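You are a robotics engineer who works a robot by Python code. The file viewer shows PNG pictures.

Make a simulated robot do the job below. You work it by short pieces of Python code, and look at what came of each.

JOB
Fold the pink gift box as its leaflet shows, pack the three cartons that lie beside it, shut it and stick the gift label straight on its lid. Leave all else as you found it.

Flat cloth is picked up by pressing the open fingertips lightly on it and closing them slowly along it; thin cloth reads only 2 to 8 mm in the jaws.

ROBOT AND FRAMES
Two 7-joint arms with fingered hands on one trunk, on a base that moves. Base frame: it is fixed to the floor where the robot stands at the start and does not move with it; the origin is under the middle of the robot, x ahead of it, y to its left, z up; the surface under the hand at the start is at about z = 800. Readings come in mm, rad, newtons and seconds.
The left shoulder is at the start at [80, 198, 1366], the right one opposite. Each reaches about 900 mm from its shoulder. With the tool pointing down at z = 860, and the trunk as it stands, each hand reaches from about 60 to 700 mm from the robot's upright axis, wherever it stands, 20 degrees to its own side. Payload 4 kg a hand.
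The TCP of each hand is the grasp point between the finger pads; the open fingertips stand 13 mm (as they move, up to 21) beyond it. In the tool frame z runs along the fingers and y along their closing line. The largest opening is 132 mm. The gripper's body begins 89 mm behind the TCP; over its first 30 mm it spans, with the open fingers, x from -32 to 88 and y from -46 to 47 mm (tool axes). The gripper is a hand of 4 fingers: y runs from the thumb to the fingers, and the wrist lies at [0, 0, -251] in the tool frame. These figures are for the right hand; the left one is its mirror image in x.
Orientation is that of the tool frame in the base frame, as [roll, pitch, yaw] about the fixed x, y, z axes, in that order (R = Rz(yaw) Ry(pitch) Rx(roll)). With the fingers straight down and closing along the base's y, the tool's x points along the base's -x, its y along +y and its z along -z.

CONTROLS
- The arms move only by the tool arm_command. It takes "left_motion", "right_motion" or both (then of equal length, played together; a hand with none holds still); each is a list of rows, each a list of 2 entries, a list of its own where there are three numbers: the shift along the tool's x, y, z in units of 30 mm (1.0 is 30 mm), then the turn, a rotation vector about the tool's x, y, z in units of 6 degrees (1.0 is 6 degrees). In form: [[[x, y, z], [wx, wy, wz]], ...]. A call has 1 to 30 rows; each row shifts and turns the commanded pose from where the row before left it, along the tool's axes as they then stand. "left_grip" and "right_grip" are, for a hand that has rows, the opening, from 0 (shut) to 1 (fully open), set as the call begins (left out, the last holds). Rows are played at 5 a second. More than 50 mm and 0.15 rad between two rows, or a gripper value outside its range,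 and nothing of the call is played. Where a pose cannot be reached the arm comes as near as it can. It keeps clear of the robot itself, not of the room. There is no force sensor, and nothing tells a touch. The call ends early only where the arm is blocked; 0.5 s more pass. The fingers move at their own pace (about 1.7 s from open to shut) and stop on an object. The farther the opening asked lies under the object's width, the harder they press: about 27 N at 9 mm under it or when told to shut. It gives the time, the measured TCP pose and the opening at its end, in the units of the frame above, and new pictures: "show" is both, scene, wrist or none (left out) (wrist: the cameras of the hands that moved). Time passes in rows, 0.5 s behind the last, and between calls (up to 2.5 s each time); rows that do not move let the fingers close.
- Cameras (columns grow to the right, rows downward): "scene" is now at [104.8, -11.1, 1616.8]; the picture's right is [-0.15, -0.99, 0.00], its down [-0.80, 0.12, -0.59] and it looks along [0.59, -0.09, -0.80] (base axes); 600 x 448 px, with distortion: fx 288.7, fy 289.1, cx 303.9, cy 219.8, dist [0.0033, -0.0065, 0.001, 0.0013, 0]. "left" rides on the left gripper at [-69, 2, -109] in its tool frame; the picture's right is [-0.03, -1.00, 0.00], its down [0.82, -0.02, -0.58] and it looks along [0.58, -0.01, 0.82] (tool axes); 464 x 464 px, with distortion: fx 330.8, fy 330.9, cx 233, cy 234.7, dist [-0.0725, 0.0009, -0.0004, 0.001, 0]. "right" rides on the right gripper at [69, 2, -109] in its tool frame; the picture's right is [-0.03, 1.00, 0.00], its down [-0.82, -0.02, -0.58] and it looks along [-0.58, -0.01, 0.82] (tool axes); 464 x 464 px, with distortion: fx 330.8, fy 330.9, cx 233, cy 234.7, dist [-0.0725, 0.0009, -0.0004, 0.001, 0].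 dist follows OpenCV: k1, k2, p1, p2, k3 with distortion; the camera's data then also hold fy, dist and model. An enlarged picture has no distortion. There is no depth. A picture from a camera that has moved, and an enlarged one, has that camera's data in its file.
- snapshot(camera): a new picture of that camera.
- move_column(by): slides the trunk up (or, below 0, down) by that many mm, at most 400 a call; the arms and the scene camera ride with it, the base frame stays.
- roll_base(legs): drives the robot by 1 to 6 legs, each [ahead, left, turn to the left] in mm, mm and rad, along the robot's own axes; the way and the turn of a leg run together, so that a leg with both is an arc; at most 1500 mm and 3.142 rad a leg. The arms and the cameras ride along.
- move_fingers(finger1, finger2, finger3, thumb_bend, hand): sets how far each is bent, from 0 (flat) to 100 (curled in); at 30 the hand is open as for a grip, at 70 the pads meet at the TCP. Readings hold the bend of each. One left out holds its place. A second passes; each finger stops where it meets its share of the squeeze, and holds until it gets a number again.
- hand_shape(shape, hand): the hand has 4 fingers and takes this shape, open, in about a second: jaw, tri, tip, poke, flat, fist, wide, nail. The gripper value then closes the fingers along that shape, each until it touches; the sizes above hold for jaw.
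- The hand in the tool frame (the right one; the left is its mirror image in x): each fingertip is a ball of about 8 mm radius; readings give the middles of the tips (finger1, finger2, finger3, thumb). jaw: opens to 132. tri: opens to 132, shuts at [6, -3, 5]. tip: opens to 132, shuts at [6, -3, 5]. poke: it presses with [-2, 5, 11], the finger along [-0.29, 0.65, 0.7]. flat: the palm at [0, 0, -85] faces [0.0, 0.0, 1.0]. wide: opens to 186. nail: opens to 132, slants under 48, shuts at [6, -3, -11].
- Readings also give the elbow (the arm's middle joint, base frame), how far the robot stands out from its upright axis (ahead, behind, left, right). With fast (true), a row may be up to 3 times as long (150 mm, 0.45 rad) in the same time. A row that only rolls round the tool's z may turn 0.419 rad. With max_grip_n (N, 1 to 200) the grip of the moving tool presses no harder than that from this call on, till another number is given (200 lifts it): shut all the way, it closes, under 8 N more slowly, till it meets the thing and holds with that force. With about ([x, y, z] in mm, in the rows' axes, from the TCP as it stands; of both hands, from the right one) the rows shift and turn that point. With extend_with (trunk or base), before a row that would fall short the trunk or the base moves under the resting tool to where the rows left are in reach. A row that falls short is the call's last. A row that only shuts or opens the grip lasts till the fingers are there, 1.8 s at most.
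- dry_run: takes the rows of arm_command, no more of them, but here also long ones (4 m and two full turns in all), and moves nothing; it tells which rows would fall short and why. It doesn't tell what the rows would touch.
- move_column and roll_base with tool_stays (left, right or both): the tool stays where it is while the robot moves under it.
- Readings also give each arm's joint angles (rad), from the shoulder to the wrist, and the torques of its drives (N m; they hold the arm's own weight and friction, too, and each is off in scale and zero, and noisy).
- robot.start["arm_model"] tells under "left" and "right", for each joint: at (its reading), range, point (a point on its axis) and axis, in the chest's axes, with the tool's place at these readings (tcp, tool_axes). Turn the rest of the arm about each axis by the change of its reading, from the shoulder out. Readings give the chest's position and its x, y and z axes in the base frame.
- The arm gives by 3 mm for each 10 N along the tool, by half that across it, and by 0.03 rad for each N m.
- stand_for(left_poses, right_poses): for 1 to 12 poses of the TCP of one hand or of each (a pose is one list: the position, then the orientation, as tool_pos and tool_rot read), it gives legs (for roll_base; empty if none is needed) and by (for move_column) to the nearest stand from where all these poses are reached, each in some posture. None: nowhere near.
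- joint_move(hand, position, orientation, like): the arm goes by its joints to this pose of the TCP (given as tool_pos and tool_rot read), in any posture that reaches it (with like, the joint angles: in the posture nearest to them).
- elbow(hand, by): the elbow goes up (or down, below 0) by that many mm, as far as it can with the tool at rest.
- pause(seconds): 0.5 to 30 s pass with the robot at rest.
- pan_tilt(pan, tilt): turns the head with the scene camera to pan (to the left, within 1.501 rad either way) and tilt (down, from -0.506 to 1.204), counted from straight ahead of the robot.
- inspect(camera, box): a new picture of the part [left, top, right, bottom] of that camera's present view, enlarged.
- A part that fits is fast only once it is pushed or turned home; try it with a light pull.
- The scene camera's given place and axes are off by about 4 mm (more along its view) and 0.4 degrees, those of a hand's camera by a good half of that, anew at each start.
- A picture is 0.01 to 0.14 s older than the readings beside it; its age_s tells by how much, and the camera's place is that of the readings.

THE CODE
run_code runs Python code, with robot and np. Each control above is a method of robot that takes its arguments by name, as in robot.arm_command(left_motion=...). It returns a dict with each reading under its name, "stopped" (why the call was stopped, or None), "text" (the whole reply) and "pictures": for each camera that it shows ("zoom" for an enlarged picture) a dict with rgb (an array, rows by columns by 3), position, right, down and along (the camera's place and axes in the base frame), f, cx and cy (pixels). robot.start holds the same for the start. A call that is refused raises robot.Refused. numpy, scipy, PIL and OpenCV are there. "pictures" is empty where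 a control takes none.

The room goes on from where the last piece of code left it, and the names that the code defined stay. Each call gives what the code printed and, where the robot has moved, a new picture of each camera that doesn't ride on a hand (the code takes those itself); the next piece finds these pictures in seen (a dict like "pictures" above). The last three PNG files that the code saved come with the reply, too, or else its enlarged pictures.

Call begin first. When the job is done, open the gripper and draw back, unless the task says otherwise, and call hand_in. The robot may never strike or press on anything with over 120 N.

Request:
begin()

```text
The code runs in /workdir/runs/start0.
time_s: 0.0
left_tool_pos: [371.3, 115.0, 995.8]
left_tool_rot: [3.141, 0.0, -3.14]
left_width: 132.2
left_shape: jaw
left_bend: [30.0, 30.0, 30.0, 30.0]
left_fingertips: [[-18.4, 74.5, 5.2], [18.3, 74.2, 4.7], [18.1, -73.3, 4.8], [-18.2, -74.0, 4.5]]
left_joint angles: [-0.276, -0.819, 1.51, 1.34, 1.946, 2.752, -2.491]
left_joint torques: [0.33, 4.15, 11.26, 5.63, -0.02, 0.13, 0.1]
left_elbow: [92.5, 192.8, 1142.5]
right_tool_pos: [340.8, -185.4, 1020.5]
right_tool_rot: [3.14, -0.002, -3.141]
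right_width: 131.7
right_shape: jaw
right_bend: [30.0, 30.0, 30.0, 30.0]
right_fingertips: [[18.0, 74.2, 4.0], [-18.1, 73.6, 4.4], [-17.3, -73.7, 5.3], [18.3, -73.9, 4.5]]
right_joint angles: [-0.047, -1.054, 1.621, 1.492, 1.847, 2.861, 0.323]
right_joint torques: [0.18, 2.8, 10.88, 5.76, 0.09, 0.06, -0.07]
right_elbow: [53.0, -199.2, 1159.8]
trunk travel left (down, up): [-775.0, 65.0]
robot x, y, heading: [-0.5, -3.5, -0.001]
stands out: [466.0, 275.0, 298.0, 275.0]
chest position: [0.1, 0.3, 1365.2]
chest axes: [[1.0, 0.0, -0.0008], [0.0, 1.0, 0.0001], [0.0008, -0.0001, 1.0]]
head pan, tilt: [-0.148, 0.934]
at 0 s; pictures: scene
```

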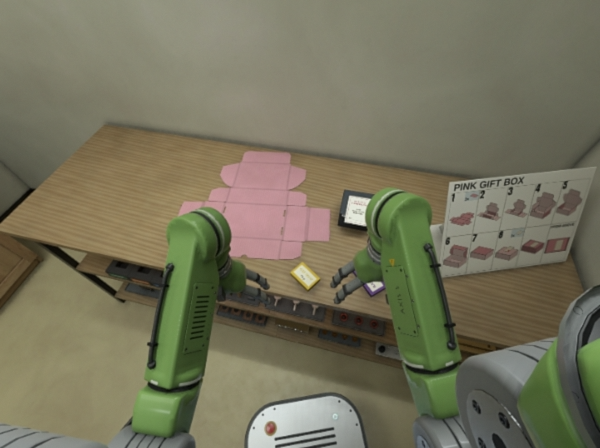

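```python
from PIL import Image
import json
print(robot.start.keys())
r=robot.inspect(camera='scene',box=[430,160,600,290])
Image.fromarray(r['pictures']['zoom']['rgb']).save('a.png')
print(r['text'])
r=robot.inspect(camera='scene',box=[170,130,410,310])
Image.fromarray(r['pictures']['zoom']['rgb']).save('b.png')
print(robot.start['arm_model'])
```

```text
dict_keys(['stopped', 'text', 'time_s', 'left_tool_pos', 'left_tool_rot', 'left_width', 'left_shape', 'left_bend', 'left_fingertips', 'left_joint angles', 'left_joint torques', 'left_elbow', 'right_tool_pos', 'right_tool_rot', 'right_width', 'right_shape', 'right_bend', 'right_fingertips', 'right_joint angles', 'right_joint torques', 'right_elbow', 'trunk travel left (down, up)', 'robot x, y, heading', 'stands out', 'chest position', 'chest axes', 'head pan, tilt', 'pictures', 'arm_model'])
3.44 times; it has an f, cx and cy of its own
{'left': {'at': [-0.27646, -0.81873, 1.50884, 1.34059, 1.94587, 2.75273, -2.49024], 'range': [[-1.8675, 1.8675], [-1.15192, 2.16421], [-0.45379, 1.65806], [0.03491, 2.56563], [-2.86234, 2.86234], [-2.86234, 2.86234], [-3.00197, 3.00197]], 'point': [[78.8, 197.7, 100.2], [78.9, 197.7, 0.2], [-39.0, 231.2, -114.7], [90.7, 194.4, -221.1], [190.2, 166.1, -210.0], [369.0, 115.4, -117.7], [369.1, 115.4, -187.7]], 'axis': [[-0.0008, 0.0001, 1.0], [-0.273, -0.962, -0.0001], [-0.273, -0.962, -0.0001], [-0.273, -0.962, -0.0001], [-0.8617, 0.2445, -0.4447], [-0.6891, 0.5252, 0.4993], [-0.0011, 0.0002, 1.0]], 'slides': [False, False, False, False, False, False, False], 'tcp': [369.3, 115.3, -369.0], 'tool_axes': [[-1.0, 0.0002, -0.0011], [0.0002, 1.0, -0.0002], [0.0011, -0.0002, -1.0]]}, 'right': {'at': [-0.0473, -1.05418, 1.62176, 1.49295, 1.84708, 2.86007, 0.32358], 'range': [[-1.8675, 1.8675], [-1.15192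, 2.16421], [-0.45379, 1.65806], [0.03491, 2.56563], [-2.86234, 2.86234], [-2.86234, 2.86234], [-3.00197, 3.00197]], 'point': [[78.8, -197.4, 100.3], [78.9, -197.4, 0.2], [-66.9, -204.3, -82.8], [53.7, -198.6, -205.0], [156.7, -193.7, -190.8], [339.5, -185.1, -93.1], [339.6, -185.1, -163.1]], 'axis': [[0.0008, -0.0001, -1.0], [0.0472, -0.9989, 0.0002], [0.0472, -0.9989, 0.0002], [0.0472, -0.9989, 0.0002], [0.8812, 0.0418, 0.471], [0.8215, 0.2752, -0.4994], [0.001, -0.0001, -1.0]], 'slides': [False, False, False, False, False, False, False], 'tcp': [339.8, -185.1, -344.4], 'tool_axes': [[-1.0, 0.0001, -0.001], [0.0001, 1.0, -0.0001], [0.001, -0.0001, -1.0]]}}
at 0 s; pictures: a.png, b.png
```

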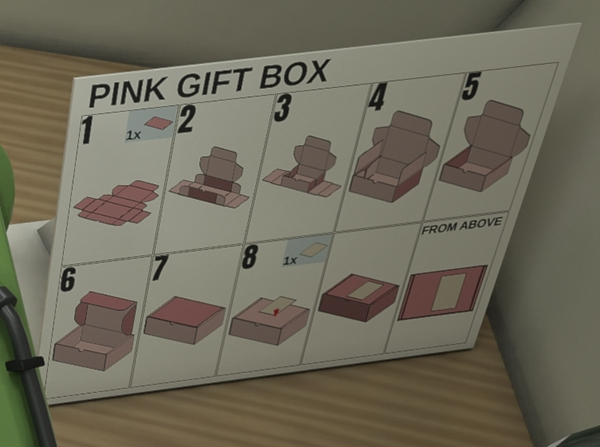

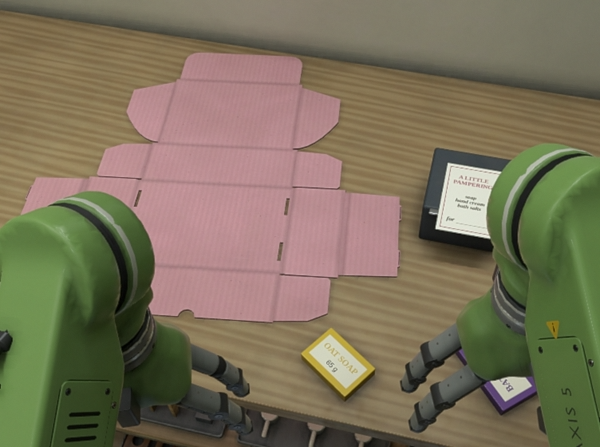

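```python
def Z(cam,box,name=None,scale=1):
    r=robot.inspect(camera=cam,box=box)
    p=r['pictures']['zoom']
    im=Image.fromarray(p['rgb'])
    if scale!=1: im=im.resize((int(im.width*scale),int(im.height*scale)),Image.LANCZOS)
    if name: im.save(name)
    return p
Z('scene',[445,175,525,235],'a.png',1.6)
Z('scene',[505,172,595,232],'b.png',1.6)
Z('scene',[438,222,528,282],'c.png',1.6)
```

```text
at 0 s; pictures: a.png, b.png, c.png
```

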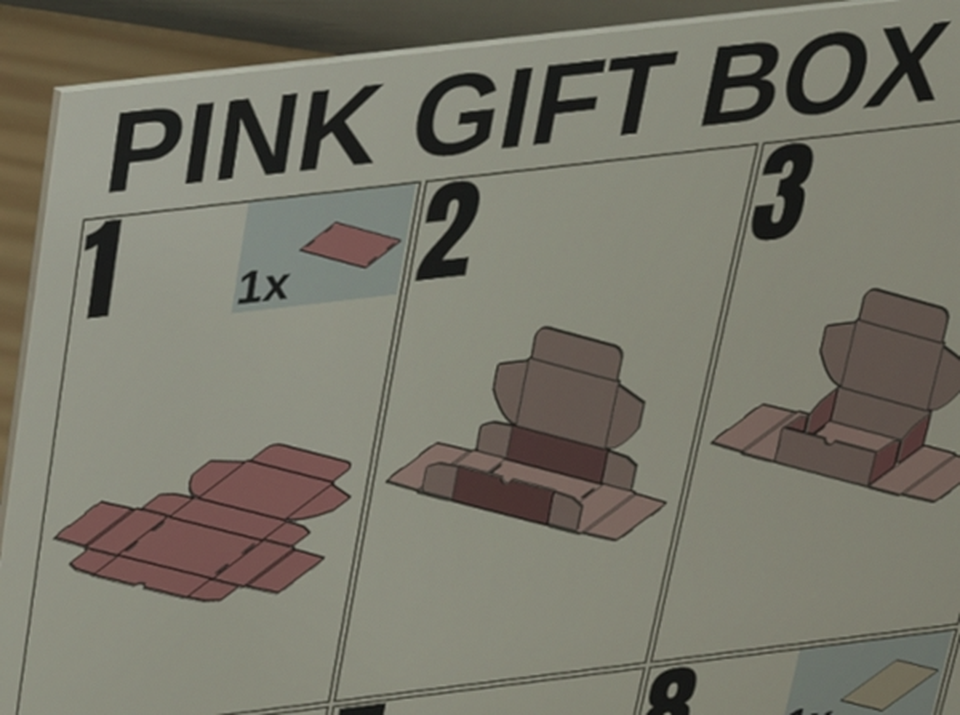

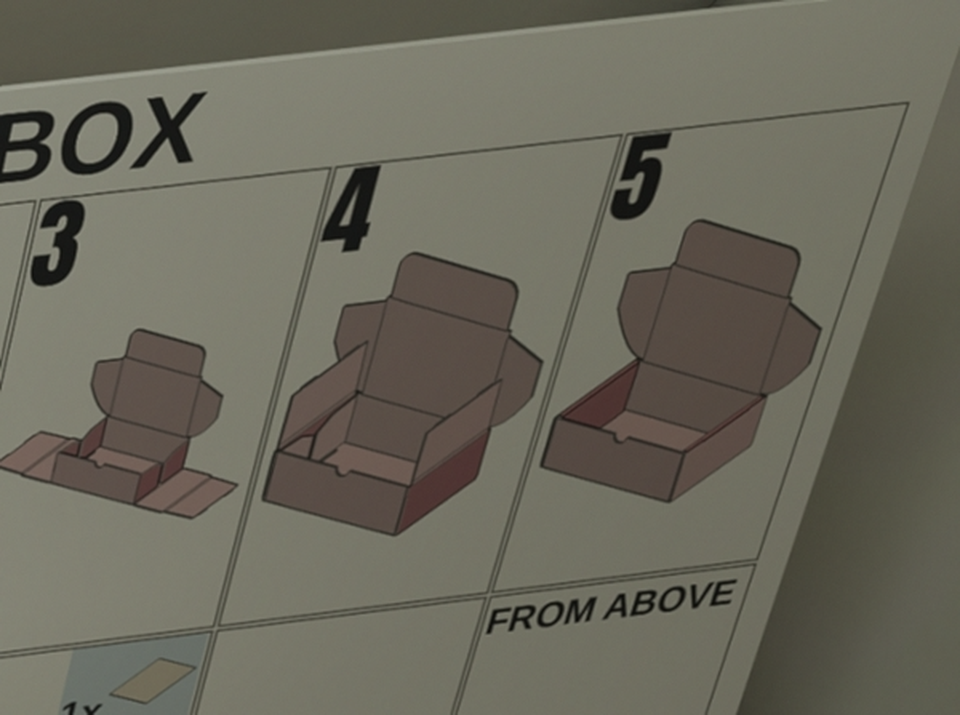

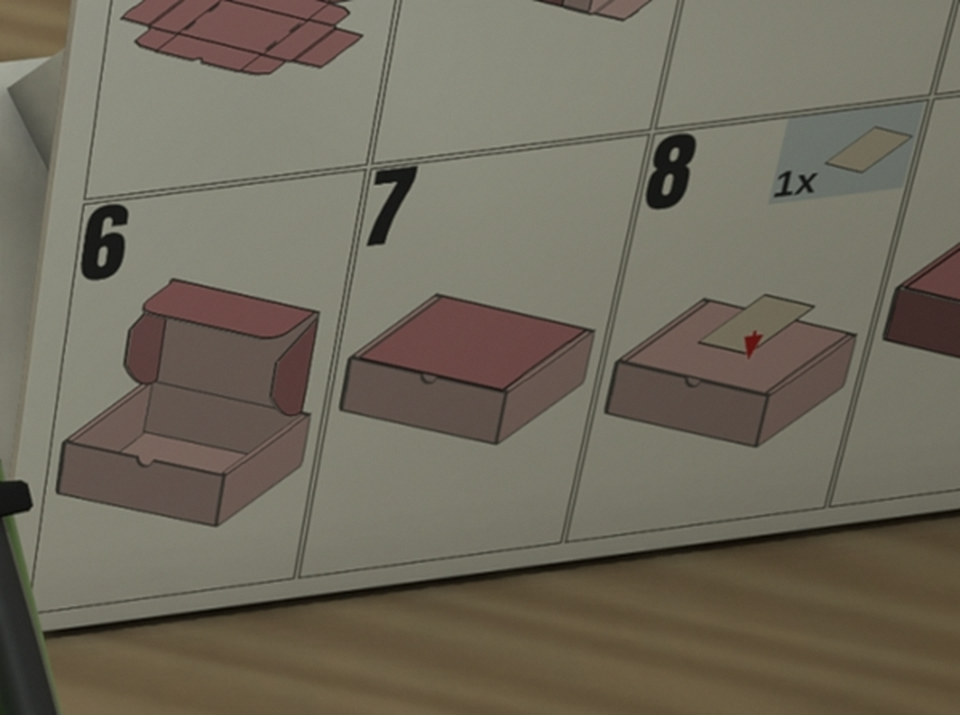

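```python
Z('scene',[510,215,585,270],'a.png',1.6)
r=robot.snapshot(camera='left'); Image.fromarray(r['pictures']['left']['rgb']).resize((928,928),Image.LANCZOS).save('b.png')
print({k:v for k,v in r['pictures']['left'].items() if k!='rgb'})
r=robot.snapshot(camera='right'); Image.fromarray(r['pictures']['right']['rgb']).resize((928,928),Image.LANCZOS).save('c.png')
print(r.keys())
print({k:v for k,v in robot.start['pictures']['scene'].items() if k!='rgb'})
```

```text
{'position': array([ 439.6,  116.4, 1104.6]), 'right': array([ 2.570e-02, -9.997e-01,  4.000e-04]), 'down': array([-0.8162, -0.0208,  0.5775]), 'along': array([-0.5773, -0.0151, -0.8164]), 'f': 330.8, 'cx': 233.0, 'cy': 234.7, 'fy': 330.9, 'dist': array([-0.0725,  0.0009, -0.0004,  0.001 ,  0.    ]), 'model': 'radial', 'age_s': 0.036}
dict_keys(['stopped', 'text', 'taken', 'pictures'])
{'position': array([ 104.8,  -11.1, 1616.8]), 'right': array([-0.1473, -0.9891,  0.    ]), 'down': array([-0.7958,  0.1185, -0.5939]), 'along': array([ 0.5874, -0.0875, -0.8045]), 'f': 288.7, 'cx': 303.9, 'cy': 219.8, 'fy': 289.1, 'dist': array([ 0.0033, -0.0065,  0.001 ,  0.0013,  0.    ]), 'model': 'radial', 'age_s': 0.017}
at 0 s; pictures: a.png, b.png, c.png
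```

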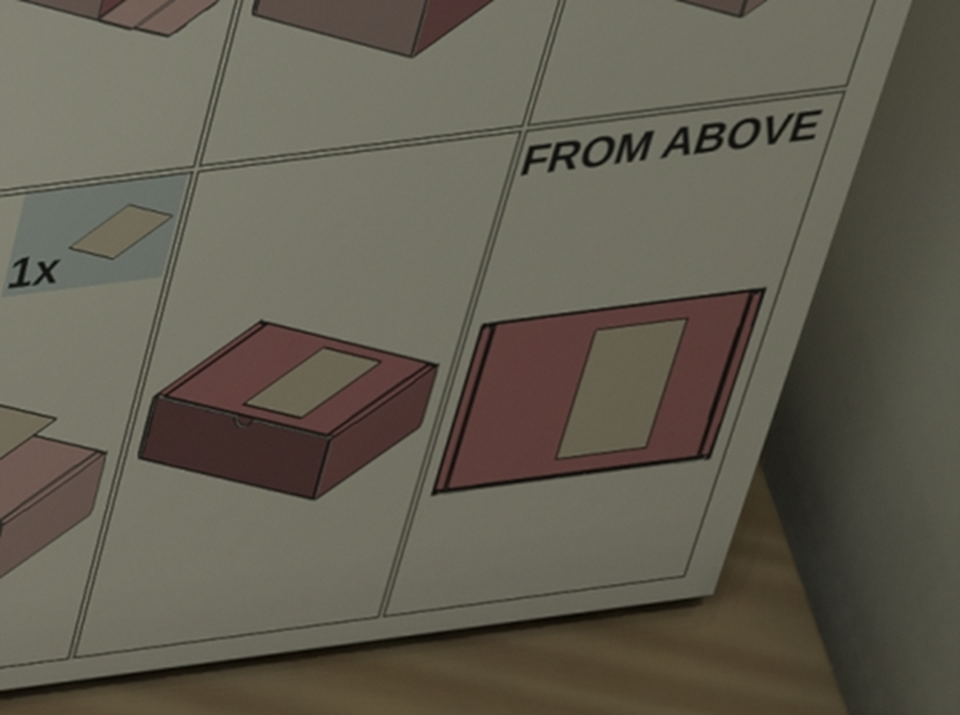

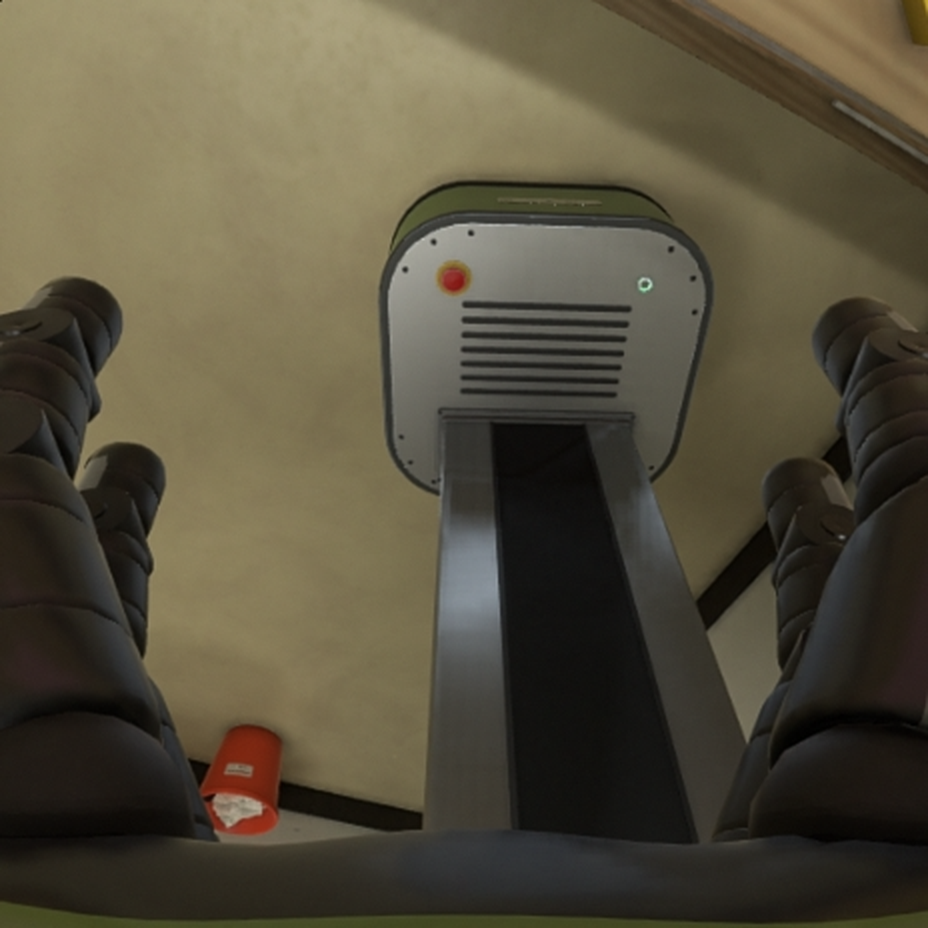

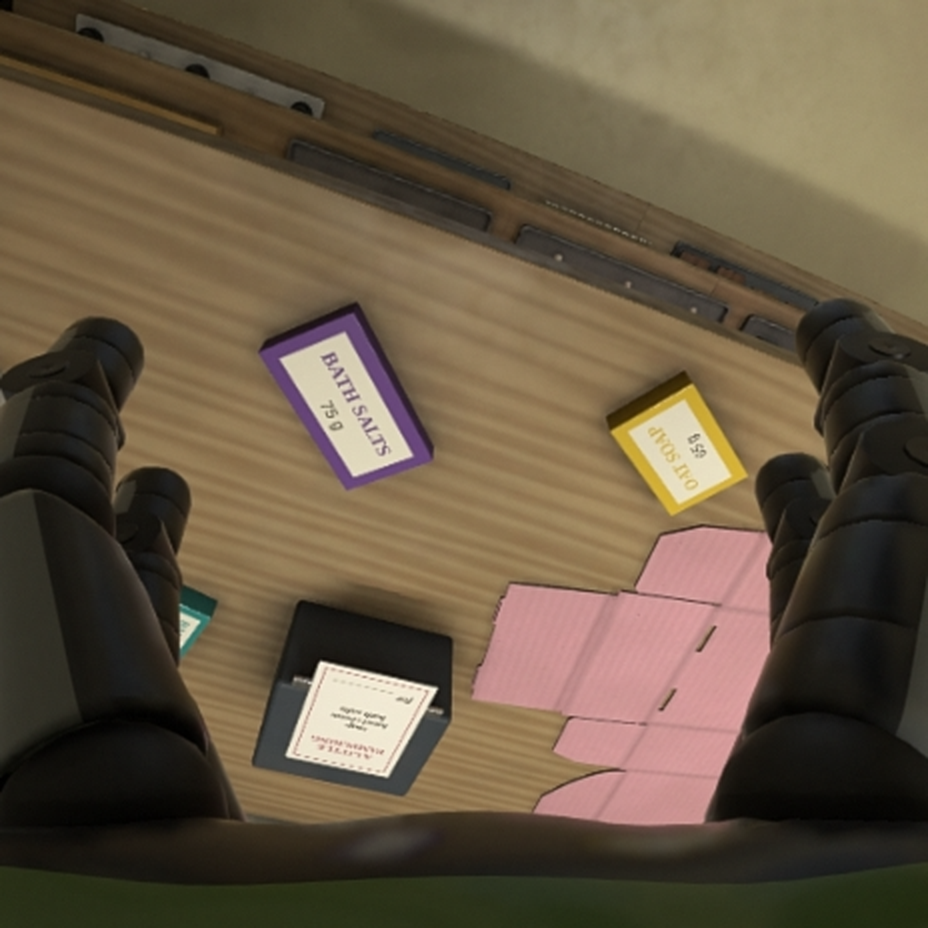

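```python
src = r'''
import numpy as np, cv2, time
from PIL import Image, ImageDraw
from scipy.spatial.transform import Rotation as Rot, Slerp
np.set_printoptions(precision=1,suppress=True,linewidth=160)
def A(*a): return np.array(a,float)
def unit(v): v=np.array(v,float); return v/np.linalg.norm(v)
def proj(p,P):
    P=np.atleast_2d(np.array(P,float)); d=P-p['position']
    x=d@p['right']; y=d@p['down']; z=d@p['along']
    z=np.where(z<1,1e-3,z)
    x=x/z; y=y/z
    if p.get('dist') is not None:
        k1,k2,p1,p2,k3=p['dist']; r2=np.minimum(x*x+y*y,3.0)
        rad=1+k1*r2+k2*r2**2+k3*r2**3
        x,y=x*rad+2*p1*x*y+p2*(r2+2*x*x), y*rad+p1*(r2+2*y*y)+2*p2*x*y
    return np.stack([p['f']*x+p['cx'],p.get('fy',p['f'])*y+p['cy']],-1)
def ray(p,u,v):
    x=(u-p['cx'])/p['f']; y=(v-p['cy'])/p.get('fy',p['f'])
    if p.get('dist') is not None:
        k1,k2,p1,p2,k3=p['dist']; x0,y0=x,y
        for i in range(20):
            r2=x*x+y*y; rad=1+k1*r2+k2*r2**2+k3*r2**3
            x=(x0-2*p1*x*y-p2*(r2+2*x*x))/rad; y=(y0-p1*(r2+2*y*y)-2*p2*x*y)/rad
    return unit(p['along']+x*p['right']+y*p['down'])
def hit(p,u,v,z):
    d=ray(p,u,v); return p['position']+d*(z-p['position'][2])/d[2]
def tri(obs):
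    M=np.zeros((3,3)); b=np.zeros(3)
    for p,u,v in obs:
        d=ray(p,u,v); N=np.eye(3)-np.outer(d,d); M+=N; b+=N@p['position']
    X=np.linalg.solve(M,b)
    return X,[float(np.round(np.linalg.norm(np.cross(X-p['position'],ray(p,u,v))),2)) for p,u,v in obs]
def ortho(p,z,xr,yr,s=1.0,grid=50,O=None,ang=0.0):
    # picture up = +x, picture left = +y (of frame O,ang)
    H=int((xr[1]-xr[0])*s); W=int((yr[1]-yr[0])*s)
    X,Y=np.meshgrid(xr[1]-(np.arange(H))/s, yr[1]-(np.arange(W))/s,indexing='ij')
    c,sn=np.cos(ang),np.sin(ang); O=np.zeros(2) if O is None else O
    P=np.stack([O[0]+c*X-sn*Y,O[1]+sn*X+c*Y,np.full_like(X,z)],-1).reshape(-1,3)
    uv=proj(p,P).reshape(H,W,2).astype(np.float32)
    im=cv2.remap(np.ascontiguousarray(p['rgb']),uv[...,0],uv[...,1],cv2.INTER_CUBIC)
    if grid:
        ov=im.copy()
        for x in np.arange(np.ceil(xr[0]/grid)*grid,xr[1],grid):
            r=int(round((xr[1]-x)*s)); cv2.line(ov,(0,r),(W,r),(0,255,255),1)
        for y in np.arange(np.ceil(yr[0]/grid)*grid,yr[1],grid):
            r=int(round((yr[1]-y)*s)); cv2.line(ov,(r,0),(r,H),(0,255,255),1)
        im=cv2.addWeighted(im,0.7,ov,0.3,0)
        for x in np.arange(np.ceil(xr[0]/grid)*grid,xr[1],grid):
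            r=int(round((xr[1]-x)*s)); cv2.putText(im,'%d'%x,(2,r-2),0,0.4,(255,255,0),1)
        for y in np.arange(np.ceil(yr[0]/grid)*grid,yr[1],grid):
            r=int(round((yr[1]-y)*s)); cv2.putText(im,'%d'%y,(r+2,12),0,0.4,(255,255,0),1)
    return im
def save(im,name,scale=1):
    im=Image.fromarray(im if isinstance(im,np.ndarray) else im['rgb'])
    if scale!=1: im=im.resize((int(im.width*scale),int(im.height*scale)),Image.LANCZOS)
    im.save(name)
def snap(cam): return robot.snapshot(camera=cam)['pictures'][cam]
'''
open('h1.py','w').write(src); exec(src)
ps=snap('scene')
save(ortho(ps,800,(150,1000),(-700,700),0.8,100),'a.png')
```

```text
at 0 s; pictures: a.png
```

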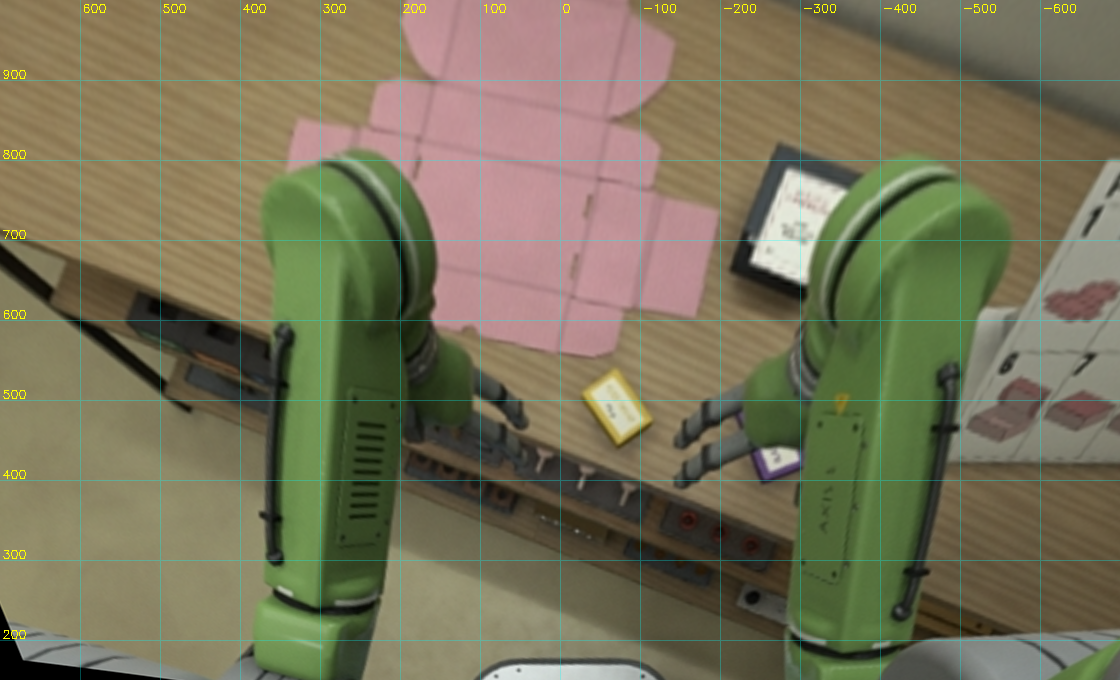

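```python
src = r'''
ST={}
CMD={}
def upd(r):
    for k,v in r.items():
        if k not in('pictures','text'): ST[k]=v
    return r
def Rm(rpy): return Rot.from_euler('xyz',rpy).as_matrix()
def rpy(R): return Rot.from_matrix(R).as_euler('xyz')
def meas(h): return np.array(ST[h+'_tool_pos'],float),Rm(ST[h+'_tool_rot'])
def sync(h=None):
    for k in ([h] if h else ['left','right']): CMD[k]=meas(k)
def rx(d): return Rot.from_euler('x',d,degrees=True).as_matrix()
def ry(d): return Rot.from_euler('y',d,degrees=True).as_matrix()
def rz(d): return Rot.from_euler('z',d,degrees=True).as_matrix()
DOWN=np.array([[-1.,0,0],[0,1,0],[0,0,-1]])
def angd(Ra,Rb): return np.degrees(np.linalg.norm(Rot.from_matrix(Ra.T@Rb).as_rotvec()))
def interp(a,b,n):
    rv=Rot.from_matrix(a[1].T@b[1]).as_rotvec()
    return [(a[0]+(b[0]-a[0])*i/n, a[1]@Rot.from_rotvec(rv*i/n).as_matrix()) for i in range(1,n+1)]
def torows(a,poses):
    rows=[]
    for b in poses:
        rows.append([list(map(float,a[1].T@(b[0]-a[0])/30)),list(map(float,Rot.from_matrix(a[1].T@b[1]).as_rotvec()/np.radians(6)))]); a=b
    return rows
def dense(way,step,dstep,start=None):
    # way: dict hand-> list of poses (equal length)
    cur={h:(start or CMD)[h] for h in way}; out={h:[] for h in way}
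    N=len(next(iter(way.values())))
    for i in range(N):
        n=1
        for h in way:
            n=max(n,int(np.ceil(np.linalg.norm(way[h][i][0]-cur[h][0])/step-1e-6)),int(np.ceil(angd(cur[h][1],way[h][i][1])/dstep-1e-6)))
        for h in way:
            out[h]+=interp(cur[h],way[h][i],n); cur[h]=way[h][i]
    return out
def rep(hs=('left','right')):
    for h in hs:
        p,R=meas(h); print(' ',h,'pos',p,'err',p-CMD[h][0],'ang %.1f'%angd(R,CMD[h][1]),'w',ST[h+'_width'],'q',np.round(ST[h+'_joint angles'],2).tolist())
def go(L=None,R=None,lg=None,rg=None,step=30,dstep=7,quiet=False,**kw):
    way={}
    for h,w in(('left',L),('right',R)):
        if w is not None: way[h]=[w] if isinstance(w,tuple) else list(w)
    d=dense(way,step,dstep); N=len(next(iter(d.values())))
    for i in range(0,N,30):
        args=dict(kw)
        for h in d: args[h+'_motion']=torows(CMD[h],d[h][i:i+30])
        if lg is not None: args['left_grip']=float(lg)
        if rg is not None: args['right_grip']=float(rg)
        r=upd(robot.arm_command(**args))
        for h in d: CMD[h]=d[h][i:i+30][-1]
        if r['stopped']:
            print('STOPPED:',r['stopped']); rep(d.keys())
            for h in d: sync(h)
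            raise RuntimeError('stopped')
    if not quiet: rep(d.keys())
    return r
def dry(L=None,R=None,step=60,dstep=15):
    way={}
    for h,w in(('left',L),('right',R)):
        if w is not None: way[h]=[w] if isinstance(w,tuple) else list(w)
    d=dense(way,step,dstep)
    r=robot.dry_run(**{h+'_motion':torows(CMD[h],d[h]) for h in d})
    return r['text']
'''
open('h2.py','w').write(src); exec(src)
upd(robot.start); sync()
L=(A(250,430,1080),DOWN); R=(A(200,-380,1120),DOWN)
print(dry(L,R))
```

```text
left hand would fall short: row 3, 4, 5, 6 (row 3: the arm would meet the robot's body; short by 56.0 mm and 0.0 rad; no clear posture reaches the last pose from here; it does with the base -200.0 mm ahead and 0.0 to the left; it does with the tool turned by [0.367, -0.367, 0.0] rad about the base axes; with extend_with the robot looks for a place from which the rows are in reach)
right hand would fall short: row 1, 2, 3, 4, 5, 6 (row 1: joint 2, 3, 6 at its end (1 is at the shoulder); short by 16.0 mm and 0.0 rad; no clear posture reaches the last pose from here; it does with the base 0.0 mm ahead and 300.0 to the left; with extend_with the robot looks for a place from which the rows are in reach)
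left fingertips at the last pose, as now bent (base frame): [[268.0, 504.0, 1075.0], [232.0, 504.0, 1075.0], [231.0, 356.0, 1075.0], [267.0, 356.0, 1075.0]]
right fingertips at the last pose, as now bent (base frame): [[181.0, -305.0, 1115.0], [217.0, -305.0, 1115.0], [217.0, -453.0, 1115.0], [181.0, -453.0, 1115.0]]
at 0 s; pictures: scene
```

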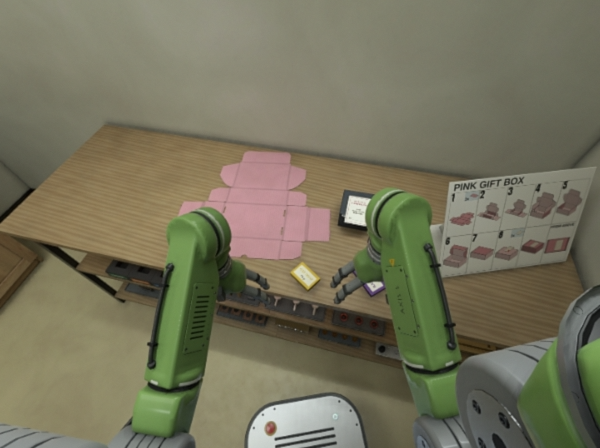

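```python
src = r'''
from scipy.optimize import least_squares
AM=robot.start['arm_model']
def rodr(a,t):
    K=np.array([[0,-a[2],a[1]],[a[2],0,-a[0]],[-a[1],a[0],0]]); return np.eye(3)+np.sin(t)*K+(1-np.cos(t))*K@K
def fk(h,q,full=False):
    m=AM[h]; R=np.eye(3); t=np.zeros(3); pts=[]; axs=[]
    for i in range(7):
        a=unit(m['axis'][i]); p=np.array(m['point'][i])
        pts.append(R@p+t); axs.append(R@a)
        Ri=rodr(a,q[i]-m['at'][i]); t=t+R@(p-Ri@p); R=R@Ri
    P=R@np.array(m['tcp'])+t; Rt=R@np.array(m['tool_axes']).T
    return (P,Rt,np.array(pts),np.array(axs)) if full else (P,Rt)
def chest(): return np.array(ST['chest position'],float),np.array(ST['chest axes'],float).T
def ik(h,pose,q0=None,ch=None,it=60):
    c,Rc=ch or chest(); P=Rc.T@(pose[0]-c); R=Rc.T@pose[1]
    rg=np.array(AM[h]['range']); lo,hi=rg[:,0]+0.02,rg[:,1]-0.02
    q=np.clip(np.array(q0 if q0 is not None else ST[h+'_joint angles'],float),lo,hi)
    for k in range(it):
        p,Rt,pts,axs=fk(h,q,True)
        e=np.r_[(P-p)/300,Rot.from_matrix(R@Rt.T).as_rotvec()]
        if np.linalg.norm(e)<1e-3: break
        J=np.vstack([np.cross(axs,p-pts).T/300,axs.T]); free=np.ones(7,bool)
        for _ in range(3):
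            Jf=J*free; dq=Jf.T@np.linalg.solve(Jf@Jf.T+1e-3*np.eye(6),e)
            bad=((q<=lo+1e-6)&(dq<0))|((q>=hi-1e-6)&(dq>0))
            if not (bad&free).any(): break
            free&=~bad
        dq*=min(1,0.4/ (np.abs(dq).max()+1e-9)); q=np.clip(q+dq,lo,hi)
    return q,float(np.linalg.norm(e))
'''
open('h3.py','w').write(src); exec(src)
for h in('left','right'):
    c,Rc=chest(); p,R_=fk(h,ST[h+'_joint angles']); print(c+Rc@p, ST[h+'_tool_pos'])
    print(fk(h,np.zeros(7),True))
L=(A(330,400,1000),DOWN@rz(-30)); R=(A(250,-330,1020),DOWN@rz(25))
print(ik('left',L),ik('right',R))
print(dry(L,R))
```

```text
[369.3 115.8 996.2] [371.3, 115.0, 995.8]
(array([  79.7,  197.6, -892.1]), array([[ 0.,  1.,  0.],
       [ 1., -0., -0.],
       [-0.,  0., -1.]]), array([[  78.8,  197.7,  100.2],
       [  78.9,  197.7,    0.2],
       [  79.1,  197.7, -167.8],
       [ 115.3,  197.7, -335.7],
       [  79.3,  197.6, -433.3],
       [  79.6,  197.6, -640.8],
       [  79.6,  197.6, -710.8]]), array([[-0. ,  0. ,  1. ],
       [-0. , -1. ,  0. ],
       [-0. , -1. ,  0. ],
       [-0. , -1. ,  0. ],
       [-0. ,  0. ,  1. ],
       [-0. , -0.9,  0.5],
       [-0. ,  0. ,  1. ]]))
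[ 339.3 -184.7 1020. ] [340.8, -185.4, 1020.5]
(array([  79.5, -197.5, -892.1]), array([[ 0.,  1.,  0.],
       [ 1., -0., -0.],
       [-0.,  0., -1.]]), array([[  78.8, -197.4,  100.3],
       [  78.9, -197.4,    0.2],
       [  79. , -197.4, -167.7],
       [ 115.1, -197.4, -335.7],
       [  79.1, -197.4, -433.3],
       [  79.3, -197.4, -640.8],
       [  79.4, -197.5, -710.8]]), array([[ 0. , -0. , -1. ],
       [-0. , -1. ,  0. ],
       [-0. , -1. ,  0. ],
       [-0. , -1. ,  0. ],
       [ 0. , -0. , -1. ],
       [ 0. , -0.9, -0.5],
       [ 0. , -0. , -1. ]]))
(array([ 0.7, -0.8,  1.6,  1.2,  2. ,  2.6, -2.8]), 3.5391988503003475e-06) (array([ 0.7, -1.1,  1.4,  1.8,  1.9,  2.8,  0.1]), 0.04448624779120119)
left hand would fall short: row 3, 4, 5 (row 3: the arm would meet the robot's body; short by 59.0 mm and 0.105 rad; another posture of the arm reaches the last pose; with extend_with the robot looks for a place from which the rows are in reach)
right hand would fall short: row 2, 3, 4, 5 (row 2: the arm would meet the robot's body; short by 26.0 mm and 0.07 rad; no clear posture reaches the last pose from here; it does with the base 141.0 mm ahead and 141.0 to the left; it does with the tool turned by [0.175, -0.489, 0.0] rad about the base axes; with extend_with the robot looks for a place from which the rows are in reach)
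left fingertips at the last pose, as now bent (base frame): [[308.0, 474.0, 995.0], [277.0, 456.0, 995.0], [351.0, 327.0, 995.0], [382.0, 345.0, 995.0]]
right fingertips at the last pose, as now bent (base frame): [[265.0, -255.0, 1015.0], [297.0, -270.0, 1015.0], [235.0, -404.0, 1015.0], [202.0, -389.0, 1015.0]]
at 0 s; pictures: scene
```

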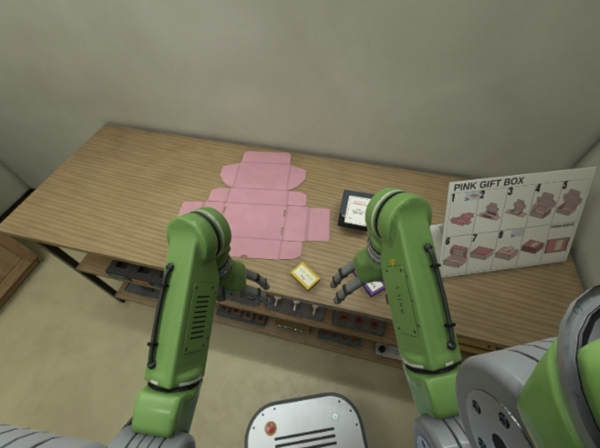

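```python
L=[(A(480,200,1000),rz(10)@DOWN),(A(480,480,1000),rz(35)@DOWN)]
t=dry(L); print(t)
if 'fall short' not in t:
    go(L)
    upd(robot.pan_tilt(pan=0.1,tilt=0.93))
    p0=Z('scene',[215,125,445,297],'a.png',1.6)
    print({k:v for k,v in p0.items() if k!='rgb'},p0['rgb'].shape)
```

```text
every row is in reach
left fingertips at the last pose, as now bent (base frame): [[452.0, 551.0, 995.0], [422.0, 530.0, 995.0], [507.0, 409.0, 995.0], [537.0, 430.0, 995.0]]
  left pos [481.  480.1 999. ] err [ 1.   0.1 -1. ] ang 0.4 w 132.2 q [0.61, 0.09, 1.18, 0.62, 2.22, 2.41, -2.5]
{'position': array([ 106.6,    8.7, 1625.6]), 'right': array([ 0.1, -1. ,  0. ]), 'down': array([-0.8, -0.1, -0.6]), 'along': array([ 0.6,  0.1, -0.8]), 'f': 751.0, 'cx': 232.6, 'cy': 246.4, 'age_s': 0.036} (447, 600, 3)
at 5 s; pictures: scene, a.png
```

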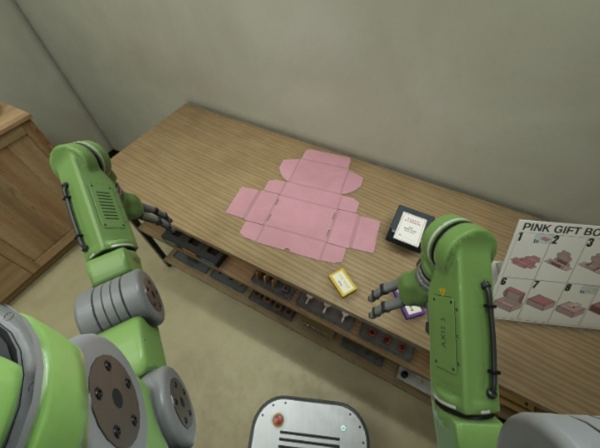

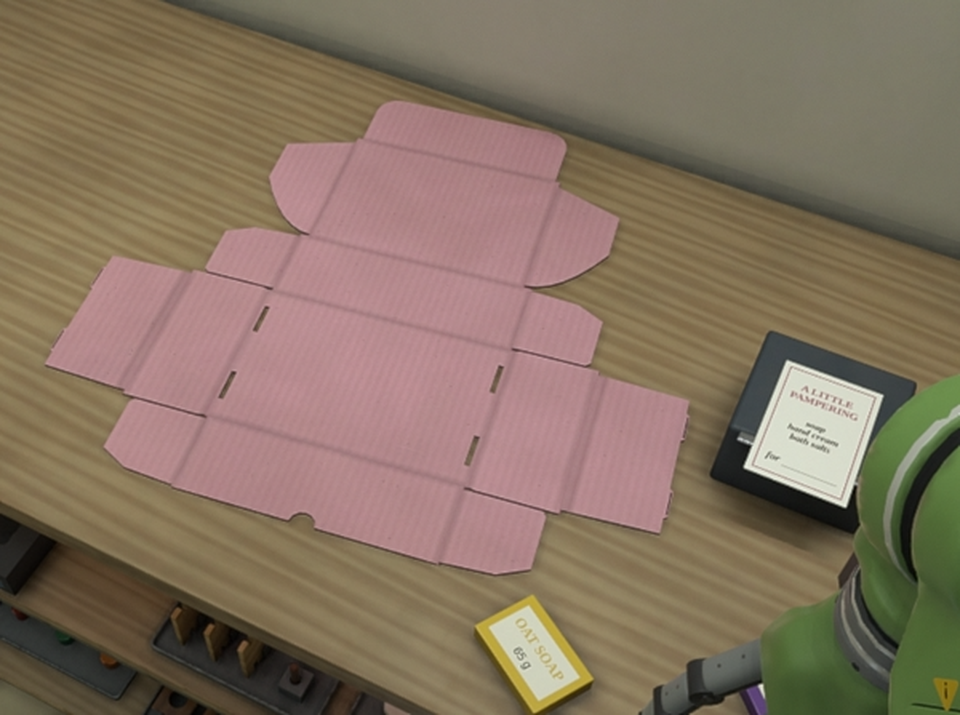

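```python
np.set_printoptions(precision=2,suppress=True,linewidth=160)
def H(p,u,v,z=801,s=1.6): return hit(p,(u+0.5)/s-0.5,(v+0.5)/s-0.5,z)
for n,(u,v) in dict(fl=(207,416),fr=(467,488),bl=(272,289),br=(513,349),e1=(0,502),e2=(440,705),w1=(170,3),w2=(958,258)).items(): print(n,H(p0,u,v))
O=(H(p0,207,416)+H(p0,467,488)+H(p0,272,289)+H(p0,513,349))/4
d=H(p0,207,416)-H(p0,467,488); ang=np.arctan2(d[1],d[0])-np.pi/2; print(O,np.degrees(ang))
save(ortho(p0,801,(-300,400),(-420,300),1.4,50,O[:2],ang),'a.png')
```

```text
fl [680.37 206.12 801.  ]
fr [630.79 -16.01 801.  ]
bl [827.35 172.9  801.  ]
br [778.93 -48.65 801.  ]
e1 [580.06 355.83 801.  ]
e2 [445.5   -6.47 801.  ]
w1 [1241.85  351.72  801.  ]
w2 [ 929.91 -459.16  801.  ]
[729.36  78.59 801.  ] -12.58238287483515
at 5 s; pictures: a.png
```

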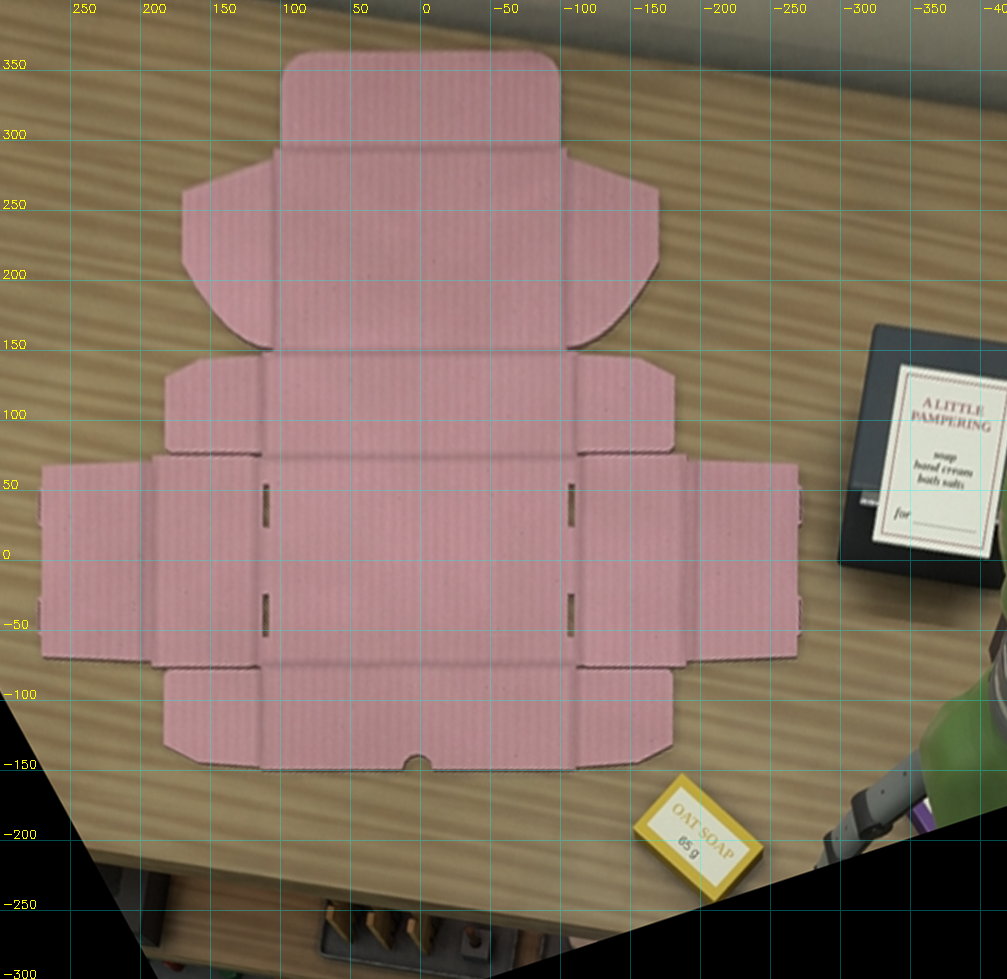

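```python
ps=seen['scene']
for z in (0,200,300): print(z,hit(ps,290,397,z),hit(ps,250,430,z),hit(ps,368,440,z))
r=upd(robot.roll_base(legs=[[0,0,-0.22],[100,235,0]])); print(r['text'][:1500]); sync()
```

```text
0 [246.65  89.8    0.  ] [100.68 254.81   0.  ] [ 118.51 -278.38    0.  ]
200 [229.42  79.83 200.  ] [101.41 224.53 200.  ] [ 117.04 -243.06  200.  ]
300 [220.8   74.84 300.  ] [101.77 209.39 300.  ] [ 116.31 -225.4   300.  ]
time_s: 8.5
left_tool_pos: [725.2, 568.0, 998.8]
left_tool_rot: [-3.139, -0.002, -2.758]
left_width: 132.2
left_shape: jaw
left_bend: [30.0, 30.0, 30.0, 30.0]
left_fingertips: [[-18.4, 74.5, 5.2], [18.3, 74.2, 4.7], [18.1, -73.3, 4.8], [-18.2, -74.0, 4.5]]
left_joint angles: [0.614, 0.093, 1.176, 0.618, 2.224, 2.414, -2.499]
left_joint torques: [0.95, 12.16, 13.23, 6.58, -0.09, 0.2, 0.02]
left_elbow: [442.8, 452.1, 1190.8]
right_tool_pos: [442.0, -47.8, 1020.4]
right_tool_rot: [-3.141, -0.001, 2.919]
right_width: 131.7
right_shape: jaw
right_bend: [30.0, 30.0, 30.0, 30.0]
right_fingertips: [[18.0, 74.2, 4.0], [-18.1, 73.6, 4.4], [-17.3, -73.7, 5.3], [18.3, -73.9, 4.5]]
right_joint angles: [-0.047, -1.026, 1.569, 1.515, 1.862, 2.845, 0.339]
right_joint torques: [0.03, 2.29, 10.7, 5.9, 0.1, 0.01, -0.1]
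right_elbow: [158.0, -0.3, 1159.3]
trunk travel left (down, up): [-783.0, 57.0]
robot x, y, heading: [152.4, 207.3, -0.225]
stands out: [564.0, 275.0, 565.0, 275.0]
chest position: [153.4, 207.5, 1374.3]
chest axes: [[0.9753, -0.2209, -0.0022], [0.2209, 0.9753, -0.0022], [0.0026, 0.0017, 1.0]]
head pan, tilt: [0.099, 0.93]
at 9 s; pictures: scene
```

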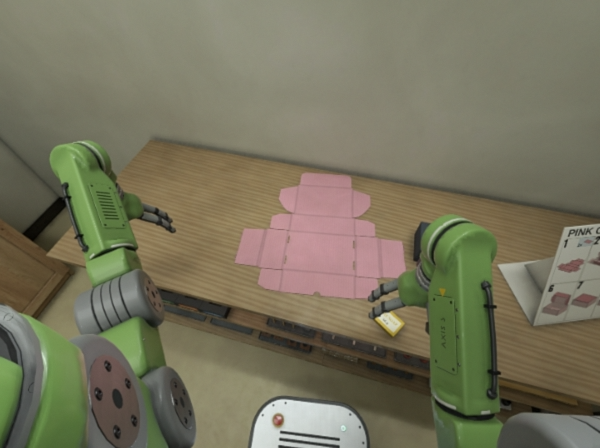

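```python
src = r'''
WO=A(729.4,78.6,0); WR=rz(-12.6)
def meas(h): return WR.T@(np.array(ST[h+'_tool_pos'],float)-WO),WR.T@Rm(ST[h+'_tool_rot'])
def chest(): return WR.T@(np.array(ST['chest position'],float)-WO),WR.T@np.array(ST['chest axes'],float).T
def toW(p):
    q=dict(p); q['position']=WR.T@(np.array(p['position'])-WO)
    for k in('right','down','along'): q[k]=WR.T@np.array(p[k])
    return q
def snap(cam):
    p=toW(robot.snapshot(camera=cam)['pictures'][cam]); p['cam']=cam; return p
def Z(cam,box,name=None,scale=1):
    p=toW(robot.inspect(camera=cam,box=[int(round(b)) for b in box])['pictures']['zoom']); p['cam']=cam
    if name: save(p,name,scale)
    return p
def look(cam,P,half,name=None,scale=1):
    # enlarged picture round the point P, half = half width in mm
    s=snap(cam); uv=proj(s,P)[0]; d=(np.array(P)-s['position'])@s['along']; hw=s['f']*half/d
    Hh,Ww=s['rgb'].shape[:2]; hh=hw*Hh/Ww
    hw=min(hw,Ww/2); hh=min(hh,Hh/2)
    u=np.clip(uv[0],hw,Ww-hw); v=np.clip(uv[1],hh,Hh-hh)
    return Z(cam,[u-hw,v-hh,u+hw,v+hh],name,scale)
def jmove(h,pose,like=None):
    kw={} if like is None else dict(like=[float(x) for x in like])
    r=upd(robot.joint_move(hand=h,position=[float(x) for x in WO+WR@pose[0]],orientation=[float(x) for x in rpy(WR@pose[1])],**kw))
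    if r['stopped']: print('STOPPED',r['stopped']); sync(h)
    else: CMD[h]=pose
    rep([h]); return r
def tips(h):
    p,R=meas(h); return p+np.array(ST[h+'_fingertips'])@R.T
def shape(h,s):
    r=upd(robot.hand_shape(shape=s,hand=h)); print(h,s,ST[h+'_width'],ST[h+'_bend'],ST[h+'_fingertips'])
def grip(h,g,n=3,**kw):
    r=upd(robot.arm_command(**{h+'_motion':[[[0,0,0],[0,0,0]]]*n,h+'_grip':float(g)},**kw)); return r
'''
open('h4.py','w').write(src); exec(src)
r=upd(robot.roll_base(legs=[[68,2,0]])); sync(); print(chest()); rep()
upd(robot.pan_tilt(pan=0,tilt=1.0))
L=(A(-20,190,960),rz(-90)@DOWN)
print(ik('left',L)); print(dry(L))
```

```text
(array([-518.  ,    1.95, 1373.9 ]), array([[ 1.  ,  0.  ,  0.  ],
       [-0.  ,  1.  ,  0.  ],
       [-0.01, -0.  ,  1.  ]]))
  left pos [-39.95 478.51 996.9 ] err [0. 0. 0.] ang 0.0 w 132.2 q [0.61, 0.09, 1.18, 0.62, 2.22, 2.41, -2.5]
  right pos [-180.33 -184.79 1019.1 ] err [0. 0. 0.] ang 0.0 w 131.7 q [-0.05, -1.03, 1.57, 1.51, 1.86, 2.84, 0.34]
(array([-0.29, -0.27,  1.64,  0.05,  2.42,  1.59, -2.98]), 0.5077560788518057)
left hand would fall short: row 4, 5, 6, 7, 8, 9 (row 4: joint 3, 7 at its end (1 is at the shoulder); short by 4.0 mm and 0.035 rad; another posture of the arm reaches the last pose; with extend_with the robot looks for a place from which the rows are in reach)
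left fingertips at the last pose, as now bent (base frame): [[817.0, 234.0, 958.0], [825.0, 270.0, 958.0], [681.0, 302.0, 957.0], [673.0, 267.0, 957.0]]
at 11 s; pictures: scene
```

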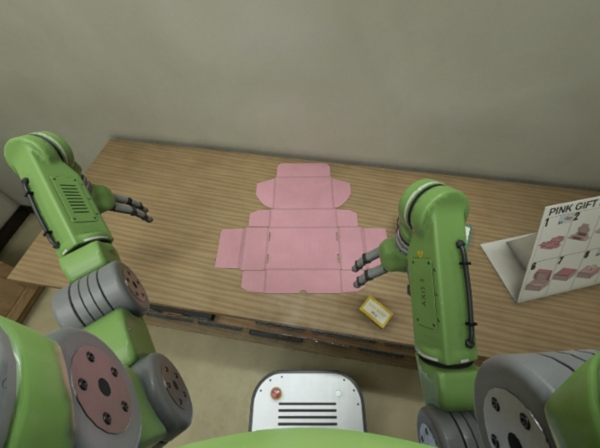

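```python
def Y(yaw): return rz(yaw)@DOWN
go(L=(A(0,250,930),Y(90)))
c1=snap('left'); save(c1,'a.png',2)
go(L=(A(-40,200,880),Y(135)))
c2=snap('left'); save(c2,'b.png',2)
```

```text
left pos [ -1.71 249.23 932.3 ] err [-1.71 -0.77  2.3 ] ang 0.4 w 132.2 q [0.12, -0.03, 0.86, 1.09, 2.18, 2.46, -1.08]
  left pos [-41.4  199.88 883.1 ] err [-1.4  -0.12  3.1 ] ang 0.2 w 132.2 q [0.01, -0.1, 0.63, 1.35, 2.23, 2.4, -0.13]
at 16 s; pictures: scene, a.png, b.png
```

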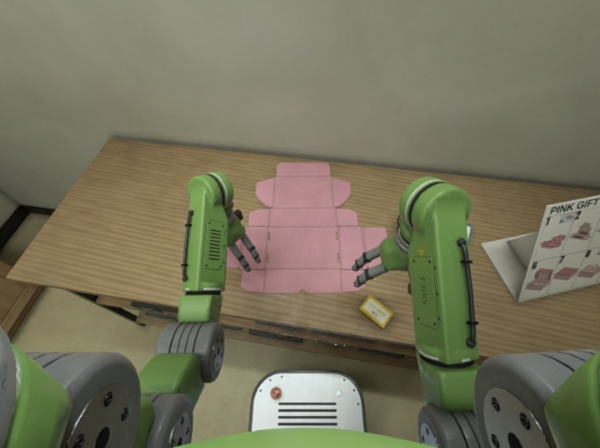

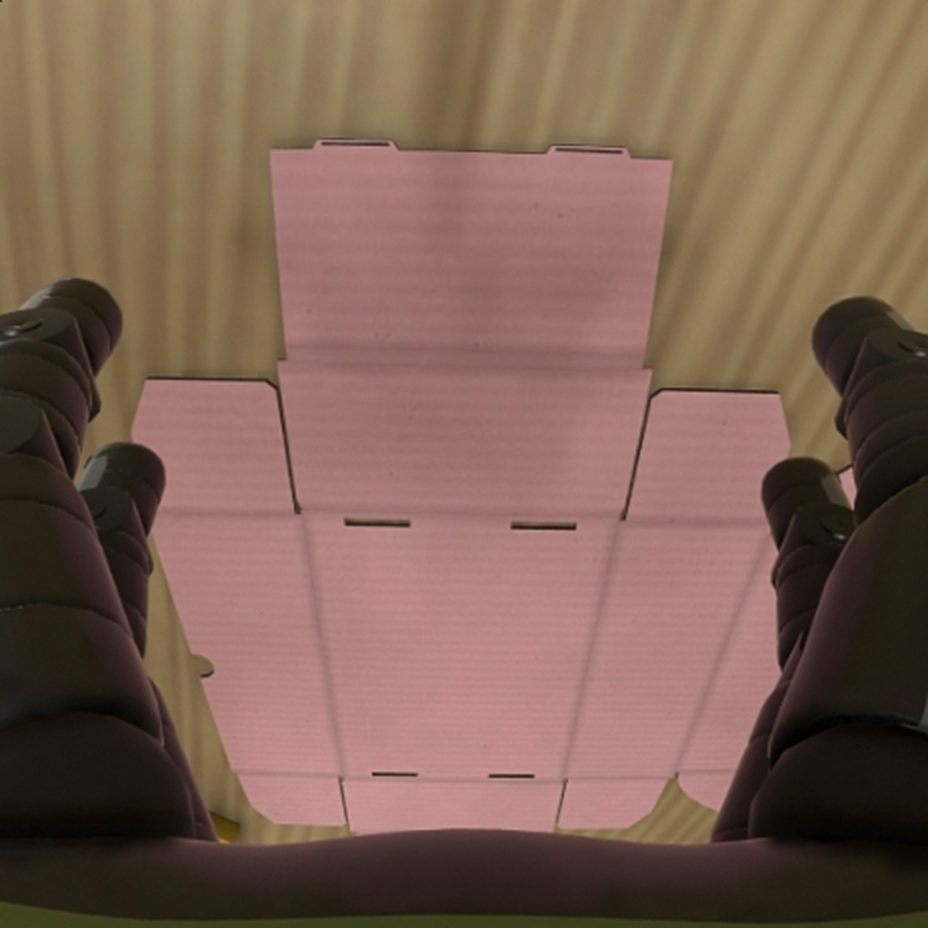

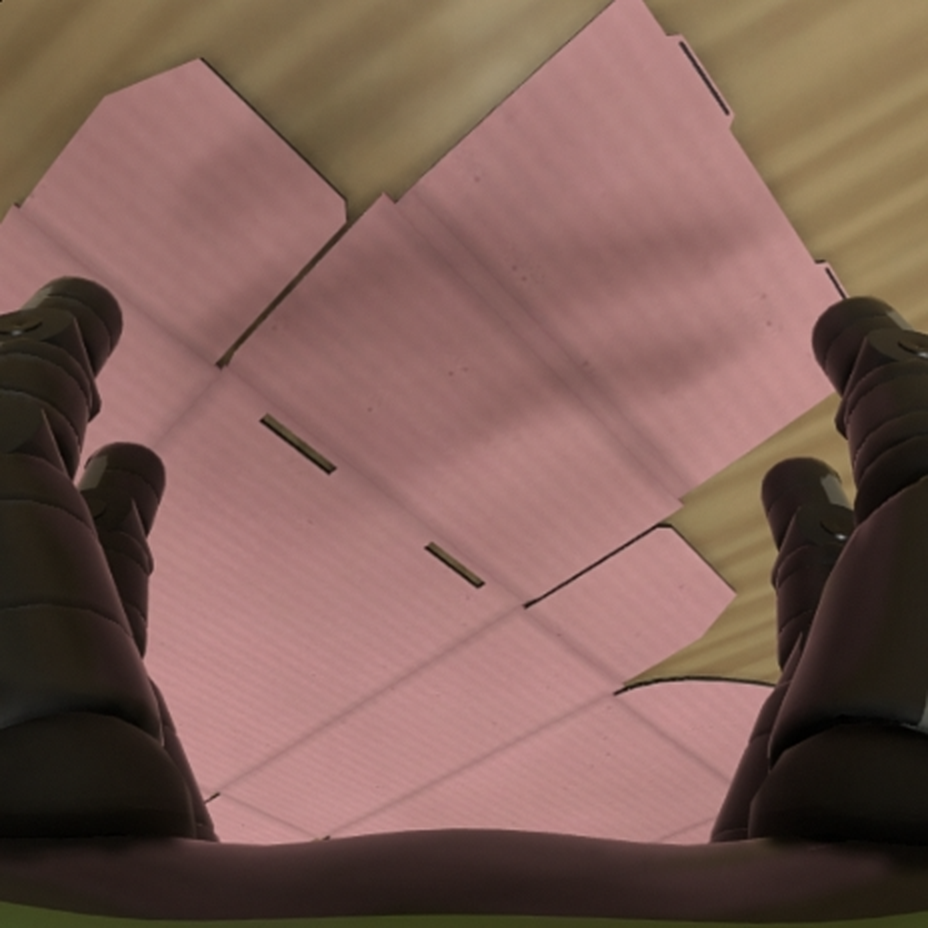

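```python
Z('left',[310,0,400,90],'a.png',1.5)
go(L=(A(-150,150,870),Y(180)))
c3=snap('left'); save(c3,'b.png',2)
look('left',(-149,113,801),25,'c.png',1.5)
```

```text
left pos [-153.1  149.5  872.7] err [-3.1 -0.5  2.7] ang 0.5 w 132.2 q [-0.16, -0.39, 0.53, 1.78, 2.18, 2.47, 0.78]
at 18 s; pictures: scene, a.png, b.png, c.png
```

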